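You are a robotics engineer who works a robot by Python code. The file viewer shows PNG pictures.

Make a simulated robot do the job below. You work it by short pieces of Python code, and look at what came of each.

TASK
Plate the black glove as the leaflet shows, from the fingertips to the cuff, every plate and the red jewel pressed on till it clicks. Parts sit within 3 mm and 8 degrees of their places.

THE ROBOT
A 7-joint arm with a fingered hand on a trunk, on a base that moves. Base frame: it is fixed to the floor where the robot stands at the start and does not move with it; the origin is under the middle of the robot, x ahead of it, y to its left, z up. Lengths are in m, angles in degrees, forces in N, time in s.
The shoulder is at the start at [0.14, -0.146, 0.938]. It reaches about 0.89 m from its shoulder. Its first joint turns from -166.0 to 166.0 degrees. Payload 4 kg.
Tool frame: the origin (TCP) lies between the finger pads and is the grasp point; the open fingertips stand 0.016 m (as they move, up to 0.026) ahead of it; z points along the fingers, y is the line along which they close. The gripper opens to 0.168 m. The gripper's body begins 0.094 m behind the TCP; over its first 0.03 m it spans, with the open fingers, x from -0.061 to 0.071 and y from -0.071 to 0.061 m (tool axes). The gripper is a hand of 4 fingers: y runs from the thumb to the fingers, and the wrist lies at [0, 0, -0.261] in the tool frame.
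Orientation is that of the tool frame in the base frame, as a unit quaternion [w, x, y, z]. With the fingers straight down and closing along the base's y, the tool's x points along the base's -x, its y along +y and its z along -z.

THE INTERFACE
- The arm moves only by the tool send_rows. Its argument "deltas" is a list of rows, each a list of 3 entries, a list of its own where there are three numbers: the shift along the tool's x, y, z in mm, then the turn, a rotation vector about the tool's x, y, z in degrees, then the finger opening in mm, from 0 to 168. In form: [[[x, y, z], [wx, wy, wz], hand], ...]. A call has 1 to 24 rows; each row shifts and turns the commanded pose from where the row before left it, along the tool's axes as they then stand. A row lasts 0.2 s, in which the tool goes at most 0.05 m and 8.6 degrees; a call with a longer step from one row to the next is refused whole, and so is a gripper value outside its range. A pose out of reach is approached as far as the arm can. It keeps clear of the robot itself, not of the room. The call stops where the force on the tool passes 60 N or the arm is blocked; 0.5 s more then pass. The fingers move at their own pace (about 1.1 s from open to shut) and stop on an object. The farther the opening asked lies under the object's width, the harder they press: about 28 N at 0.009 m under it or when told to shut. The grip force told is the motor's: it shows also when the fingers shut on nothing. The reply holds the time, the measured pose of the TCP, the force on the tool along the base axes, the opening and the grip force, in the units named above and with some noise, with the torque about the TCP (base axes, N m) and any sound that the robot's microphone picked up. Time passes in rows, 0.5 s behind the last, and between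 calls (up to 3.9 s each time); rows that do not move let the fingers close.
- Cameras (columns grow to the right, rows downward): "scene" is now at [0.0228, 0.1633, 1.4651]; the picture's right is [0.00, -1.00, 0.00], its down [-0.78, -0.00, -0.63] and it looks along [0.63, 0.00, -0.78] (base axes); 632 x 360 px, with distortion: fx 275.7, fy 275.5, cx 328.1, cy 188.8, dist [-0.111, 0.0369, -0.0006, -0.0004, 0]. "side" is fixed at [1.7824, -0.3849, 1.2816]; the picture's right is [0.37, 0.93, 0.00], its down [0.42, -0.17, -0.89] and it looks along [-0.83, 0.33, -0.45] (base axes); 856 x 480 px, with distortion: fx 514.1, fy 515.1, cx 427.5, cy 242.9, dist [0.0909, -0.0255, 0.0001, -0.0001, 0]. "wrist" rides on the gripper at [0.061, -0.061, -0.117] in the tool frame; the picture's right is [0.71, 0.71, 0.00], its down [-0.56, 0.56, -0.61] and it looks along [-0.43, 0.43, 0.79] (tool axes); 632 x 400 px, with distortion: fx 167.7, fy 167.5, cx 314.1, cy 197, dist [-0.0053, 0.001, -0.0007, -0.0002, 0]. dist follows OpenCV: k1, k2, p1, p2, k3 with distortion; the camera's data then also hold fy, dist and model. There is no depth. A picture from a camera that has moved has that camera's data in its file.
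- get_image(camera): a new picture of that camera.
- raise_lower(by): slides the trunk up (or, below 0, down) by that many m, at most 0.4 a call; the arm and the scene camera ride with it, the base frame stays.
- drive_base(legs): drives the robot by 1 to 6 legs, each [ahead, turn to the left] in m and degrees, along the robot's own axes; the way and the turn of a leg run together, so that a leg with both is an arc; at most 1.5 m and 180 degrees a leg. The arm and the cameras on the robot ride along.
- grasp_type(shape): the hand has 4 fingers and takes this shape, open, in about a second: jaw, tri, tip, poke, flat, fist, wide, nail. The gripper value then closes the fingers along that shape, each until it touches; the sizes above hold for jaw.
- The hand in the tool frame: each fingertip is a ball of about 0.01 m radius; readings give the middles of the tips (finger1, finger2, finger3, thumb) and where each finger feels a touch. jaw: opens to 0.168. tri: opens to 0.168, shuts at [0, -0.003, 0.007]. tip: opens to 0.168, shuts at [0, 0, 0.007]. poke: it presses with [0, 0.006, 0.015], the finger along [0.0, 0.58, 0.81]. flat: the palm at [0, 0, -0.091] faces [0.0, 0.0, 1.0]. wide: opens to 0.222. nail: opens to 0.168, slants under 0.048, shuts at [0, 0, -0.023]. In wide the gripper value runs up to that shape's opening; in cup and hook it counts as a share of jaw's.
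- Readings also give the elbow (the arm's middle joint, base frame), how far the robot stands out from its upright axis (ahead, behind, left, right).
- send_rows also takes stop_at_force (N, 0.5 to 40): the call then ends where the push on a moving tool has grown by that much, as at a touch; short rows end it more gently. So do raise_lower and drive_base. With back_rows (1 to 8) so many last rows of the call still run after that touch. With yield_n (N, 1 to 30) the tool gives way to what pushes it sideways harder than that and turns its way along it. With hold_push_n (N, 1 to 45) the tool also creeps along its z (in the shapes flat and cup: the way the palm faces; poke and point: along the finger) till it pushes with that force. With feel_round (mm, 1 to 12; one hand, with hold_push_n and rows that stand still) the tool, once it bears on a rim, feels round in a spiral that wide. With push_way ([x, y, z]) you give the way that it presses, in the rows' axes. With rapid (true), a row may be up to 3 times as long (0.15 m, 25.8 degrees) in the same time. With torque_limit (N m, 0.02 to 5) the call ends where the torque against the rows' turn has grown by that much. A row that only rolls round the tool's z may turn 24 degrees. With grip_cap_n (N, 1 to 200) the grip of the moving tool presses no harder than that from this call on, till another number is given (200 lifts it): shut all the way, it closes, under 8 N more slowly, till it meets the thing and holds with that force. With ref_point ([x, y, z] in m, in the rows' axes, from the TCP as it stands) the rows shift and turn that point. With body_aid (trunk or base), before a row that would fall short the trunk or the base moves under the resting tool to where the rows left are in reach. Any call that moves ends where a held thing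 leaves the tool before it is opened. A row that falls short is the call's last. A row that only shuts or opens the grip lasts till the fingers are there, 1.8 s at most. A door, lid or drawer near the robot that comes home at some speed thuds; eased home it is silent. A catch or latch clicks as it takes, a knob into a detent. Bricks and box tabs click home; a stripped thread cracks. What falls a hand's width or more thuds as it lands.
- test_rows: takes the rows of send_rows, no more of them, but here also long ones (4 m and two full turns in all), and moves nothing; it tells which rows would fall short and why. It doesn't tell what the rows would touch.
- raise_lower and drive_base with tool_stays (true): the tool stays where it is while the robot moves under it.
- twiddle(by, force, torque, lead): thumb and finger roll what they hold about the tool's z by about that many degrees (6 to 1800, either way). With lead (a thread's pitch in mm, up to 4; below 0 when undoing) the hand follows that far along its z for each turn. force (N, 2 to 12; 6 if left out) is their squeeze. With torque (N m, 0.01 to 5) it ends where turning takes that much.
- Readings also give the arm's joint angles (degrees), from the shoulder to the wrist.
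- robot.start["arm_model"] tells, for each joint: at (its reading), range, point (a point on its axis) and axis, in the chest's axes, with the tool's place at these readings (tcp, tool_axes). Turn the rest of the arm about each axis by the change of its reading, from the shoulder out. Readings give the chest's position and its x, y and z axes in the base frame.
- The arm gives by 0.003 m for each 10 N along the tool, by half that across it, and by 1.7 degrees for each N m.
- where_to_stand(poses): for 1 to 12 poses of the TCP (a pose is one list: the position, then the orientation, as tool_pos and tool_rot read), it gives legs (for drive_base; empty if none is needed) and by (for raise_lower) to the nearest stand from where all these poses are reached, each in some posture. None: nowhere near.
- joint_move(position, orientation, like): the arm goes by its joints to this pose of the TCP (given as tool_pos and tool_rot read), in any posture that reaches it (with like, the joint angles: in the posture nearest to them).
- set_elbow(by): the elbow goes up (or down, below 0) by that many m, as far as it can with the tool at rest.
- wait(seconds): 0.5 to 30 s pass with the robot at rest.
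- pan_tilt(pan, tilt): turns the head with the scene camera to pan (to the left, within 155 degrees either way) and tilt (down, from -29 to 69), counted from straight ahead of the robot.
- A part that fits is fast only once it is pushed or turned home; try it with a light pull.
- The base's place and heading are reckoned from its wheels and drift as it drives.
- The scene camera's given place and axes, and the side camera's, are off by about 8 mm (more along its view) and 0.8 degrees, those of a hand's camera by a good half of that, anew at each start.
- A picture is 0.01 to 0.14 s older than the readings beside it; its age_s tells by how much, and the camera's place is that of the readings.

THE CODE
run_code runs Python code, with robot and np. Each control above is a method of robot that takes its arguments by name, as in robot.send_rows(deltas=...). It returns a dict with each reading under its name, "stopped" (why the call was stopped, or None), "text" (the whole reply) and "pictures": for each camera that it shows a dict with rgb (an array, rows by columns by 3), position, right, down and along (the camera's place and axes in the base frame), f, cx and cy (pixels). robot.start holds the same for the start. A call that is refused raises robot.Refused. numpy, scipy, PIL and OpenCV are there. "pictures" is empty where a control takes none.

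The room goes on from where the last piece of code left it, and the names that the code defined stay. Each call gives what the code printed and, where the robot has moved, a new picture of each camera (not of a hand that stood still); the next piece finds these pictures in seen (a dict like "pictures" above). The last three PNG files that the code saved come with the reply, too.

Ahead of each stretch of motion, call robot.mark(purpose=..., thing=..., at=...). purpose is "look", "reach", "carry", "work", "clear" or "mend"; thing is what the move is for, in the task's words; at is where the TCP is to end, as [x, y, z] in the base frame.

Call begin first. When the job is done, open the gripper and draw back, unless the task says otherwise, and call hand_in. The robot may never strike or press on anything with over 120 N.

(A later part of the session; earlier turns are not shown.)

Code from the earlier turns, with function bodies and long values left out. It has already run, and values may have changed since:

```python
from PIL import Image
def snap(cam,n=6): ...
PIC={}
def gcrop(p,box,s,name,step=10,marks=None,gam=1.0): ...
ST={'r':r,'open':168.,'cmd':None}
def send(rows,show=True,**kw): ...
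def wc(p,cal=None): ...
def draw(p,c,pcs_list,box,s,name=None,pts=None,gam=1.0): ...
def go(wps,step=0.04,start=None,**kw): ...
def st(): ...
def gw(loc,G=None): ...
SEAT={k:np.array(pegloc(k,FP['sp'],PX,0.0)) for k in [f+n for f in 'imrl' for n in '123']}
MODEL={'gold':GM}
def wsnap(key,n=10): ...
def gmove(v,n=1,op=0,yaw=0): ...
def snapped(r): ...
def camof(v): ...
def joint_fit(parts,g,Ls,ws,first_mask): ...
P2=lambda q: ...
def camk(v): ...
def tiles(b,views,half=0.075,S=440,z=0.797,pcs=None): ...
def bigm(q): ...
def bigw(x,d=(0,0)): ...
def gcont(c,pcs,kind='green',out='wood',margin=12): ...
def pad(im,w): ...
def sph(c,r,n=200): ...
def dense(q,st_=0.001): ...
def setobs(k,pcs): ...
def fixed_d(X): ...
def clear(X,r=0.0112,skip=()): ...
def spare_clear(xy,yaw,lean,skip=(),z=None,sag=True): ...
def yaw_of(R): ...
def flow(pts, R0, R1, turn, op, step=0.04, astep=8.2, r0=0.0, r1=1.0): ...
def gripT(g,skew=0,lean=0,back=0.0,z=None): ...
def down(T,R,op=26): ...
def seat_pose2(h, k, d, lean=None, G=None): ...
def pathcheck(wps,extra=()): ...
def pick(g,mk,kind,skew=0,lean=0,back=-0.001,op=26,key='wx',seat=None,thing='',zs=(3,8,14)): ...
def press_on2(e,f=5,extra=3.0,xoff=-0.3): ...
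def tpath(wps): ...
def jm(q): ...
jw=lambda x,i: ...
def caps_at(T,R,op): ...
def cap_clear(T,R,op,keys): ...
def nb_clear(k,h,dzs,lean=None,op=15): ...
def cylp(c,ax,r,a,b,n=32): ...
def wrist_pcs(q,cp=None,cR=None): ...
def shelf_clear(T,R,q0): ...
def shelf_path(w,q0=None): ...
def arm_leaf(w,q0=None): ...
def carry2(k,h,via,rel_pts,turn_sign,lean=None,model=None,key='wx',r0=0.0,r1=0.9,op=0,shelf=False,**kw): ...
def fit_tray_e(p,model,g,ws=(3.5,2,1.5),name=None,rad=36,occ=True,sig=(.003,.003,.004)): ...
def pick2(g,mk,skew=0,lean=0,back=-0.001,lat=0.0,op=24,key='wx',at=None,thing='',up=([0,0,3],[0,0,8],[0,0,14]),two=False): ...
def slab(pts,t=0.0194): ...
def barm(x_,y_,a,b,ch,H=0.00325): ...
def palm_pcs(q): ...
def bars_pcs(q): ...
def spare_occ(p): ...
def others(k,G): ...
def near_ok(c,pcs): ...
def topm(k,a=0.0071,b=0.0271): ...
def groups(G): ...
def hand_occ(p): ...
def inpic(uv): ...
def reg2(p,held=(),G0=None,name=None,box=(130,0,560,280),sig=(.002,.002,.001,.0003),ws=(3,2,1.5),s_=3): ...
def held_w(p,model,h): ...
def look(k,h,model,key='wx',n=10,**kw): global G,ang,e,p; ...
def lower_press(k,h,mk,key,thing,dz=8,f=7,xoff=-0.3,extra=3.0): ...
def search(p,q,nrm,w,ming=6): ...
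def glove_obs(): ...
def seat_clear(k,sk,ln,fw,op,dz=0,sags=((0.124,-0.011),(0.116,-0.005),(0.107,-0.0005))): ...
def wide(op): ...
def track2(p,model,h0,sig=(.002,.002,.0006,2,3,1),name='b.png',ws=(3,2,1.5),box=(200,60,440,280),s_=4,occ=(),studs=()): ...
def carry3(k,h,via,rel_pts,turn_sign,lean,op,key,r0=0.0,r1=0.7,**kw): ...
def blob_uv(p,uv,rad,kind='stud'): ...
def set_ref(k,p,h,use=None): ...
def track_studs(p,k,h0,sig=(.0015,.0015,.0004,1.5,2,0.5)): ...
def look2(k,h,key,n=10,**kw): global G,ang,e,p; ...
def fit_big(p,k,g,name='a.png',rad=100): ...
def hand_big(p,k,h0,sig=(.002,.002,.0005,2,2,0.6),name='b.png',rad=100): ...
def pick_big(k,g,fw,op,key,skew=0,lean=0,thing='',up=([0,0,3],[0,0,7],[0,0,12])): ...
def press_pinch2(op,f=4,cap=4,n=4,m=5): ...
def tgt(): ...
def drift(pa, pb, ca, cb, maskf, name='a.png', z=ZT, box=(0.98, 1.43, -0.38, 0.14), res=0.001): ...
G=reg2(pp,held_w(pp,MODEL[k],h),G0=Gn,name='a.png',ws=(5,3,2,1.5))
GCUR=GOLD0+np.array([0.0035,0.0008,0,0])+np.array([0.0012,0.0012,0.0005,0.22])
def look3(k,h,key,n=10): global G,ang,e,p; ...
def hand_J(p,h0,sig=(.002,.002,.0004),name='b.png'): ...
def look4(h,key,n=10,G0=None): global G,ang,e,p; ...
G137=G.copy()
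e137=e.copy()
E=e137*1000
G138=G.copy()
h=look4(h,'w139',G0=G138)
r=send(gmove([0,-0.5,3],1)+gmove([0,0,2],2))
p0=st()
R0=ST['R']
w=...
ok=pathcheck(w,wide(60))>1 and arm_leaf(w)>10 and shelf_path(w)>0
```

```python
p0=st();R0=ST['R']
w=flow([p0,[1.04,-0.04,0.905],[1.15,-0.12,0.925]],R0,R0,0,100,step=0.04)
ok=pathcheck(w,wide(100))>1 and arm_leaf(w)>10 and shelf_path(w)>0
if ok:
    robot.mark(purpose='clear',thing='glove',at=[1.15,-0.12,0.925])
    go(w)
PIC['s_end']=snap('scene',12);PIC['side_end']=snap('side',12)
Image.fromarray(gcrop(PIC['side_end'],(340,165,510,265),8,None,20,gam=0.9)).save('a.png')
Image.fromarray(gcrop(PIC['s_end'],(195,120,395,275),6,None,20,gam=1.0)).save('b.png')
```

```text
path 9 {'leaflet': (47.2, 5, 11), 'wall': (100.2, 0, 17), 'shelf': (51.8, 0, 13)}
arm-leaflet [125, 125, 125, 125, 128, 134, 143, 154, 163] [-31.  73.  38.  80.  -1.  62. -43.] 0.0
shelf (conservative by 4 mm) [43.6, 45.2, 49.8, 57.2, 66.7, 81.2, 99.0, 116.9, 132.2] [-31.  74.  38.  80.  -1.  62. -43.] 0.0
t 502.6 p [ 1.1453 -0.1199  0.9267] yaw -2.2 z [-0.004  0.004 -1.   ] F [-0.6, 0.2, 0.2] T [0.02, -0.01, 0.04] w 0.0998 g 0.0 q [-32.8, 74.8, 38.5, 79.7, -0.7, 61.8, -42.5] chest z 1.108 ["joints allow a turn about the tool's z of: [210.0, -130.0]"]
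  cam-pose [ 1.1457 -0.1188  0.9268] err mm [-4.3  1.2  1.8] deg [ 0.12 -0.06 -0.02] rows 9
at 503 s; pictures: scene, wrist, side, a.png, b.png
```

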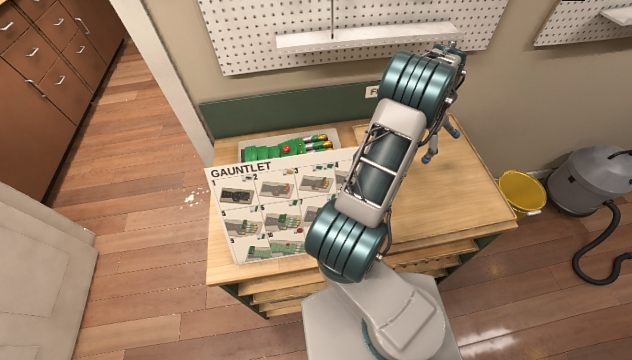

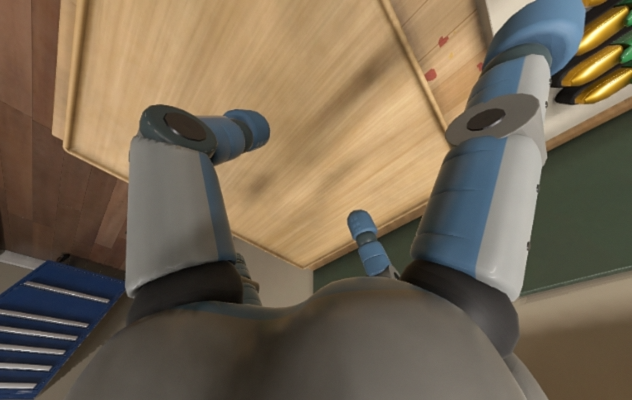

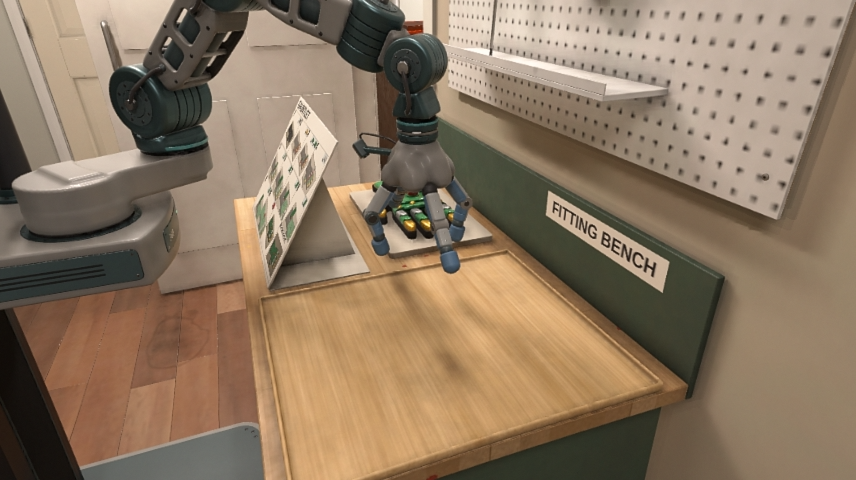

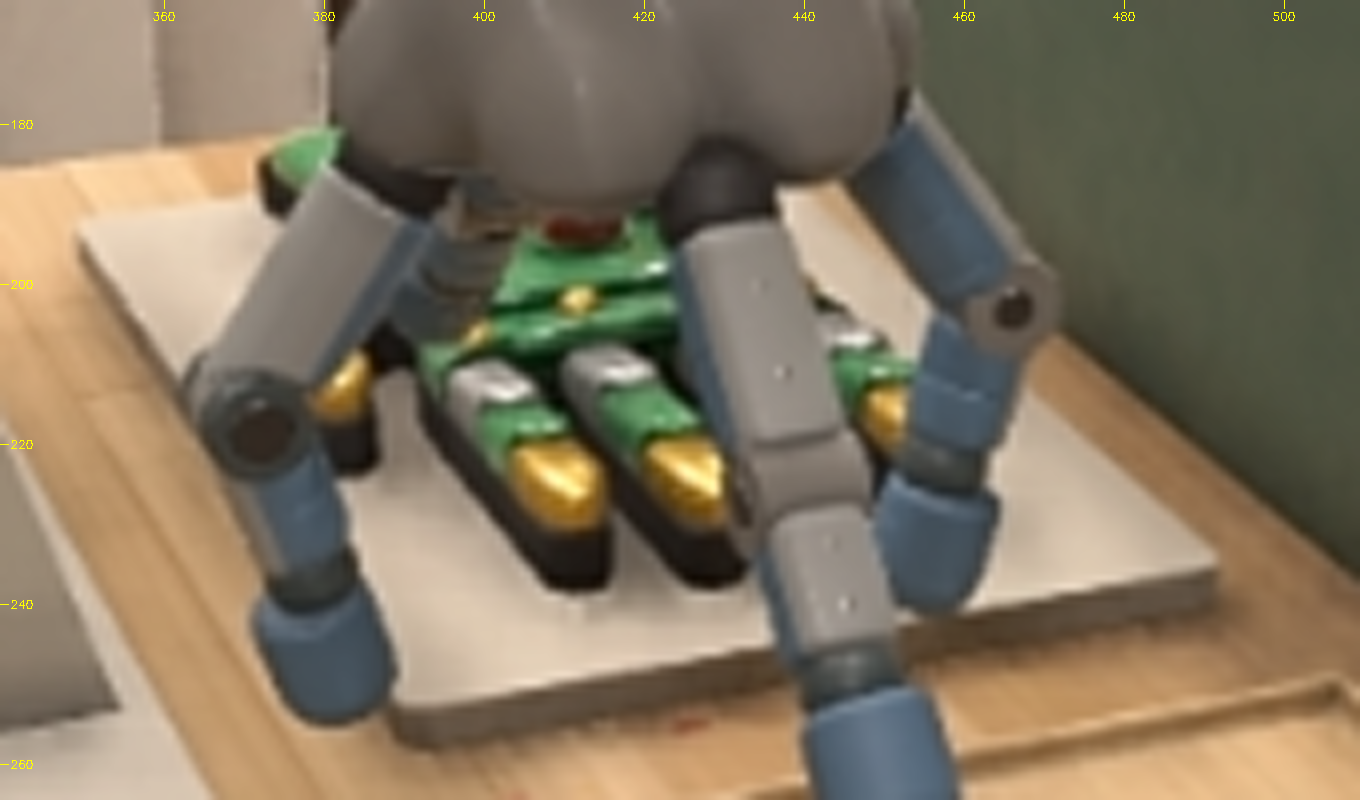

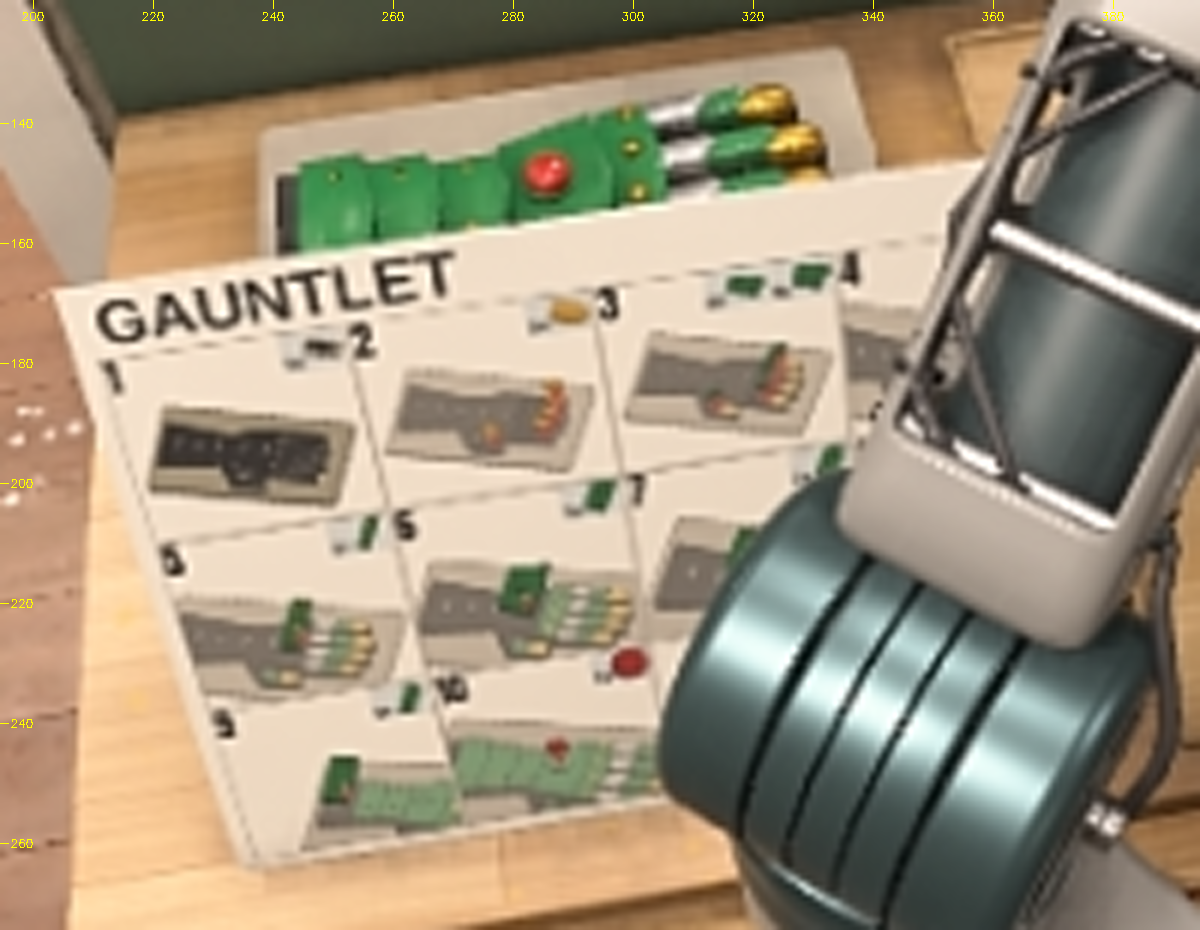

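Request:
hand_in()

```text
Handed in.
```

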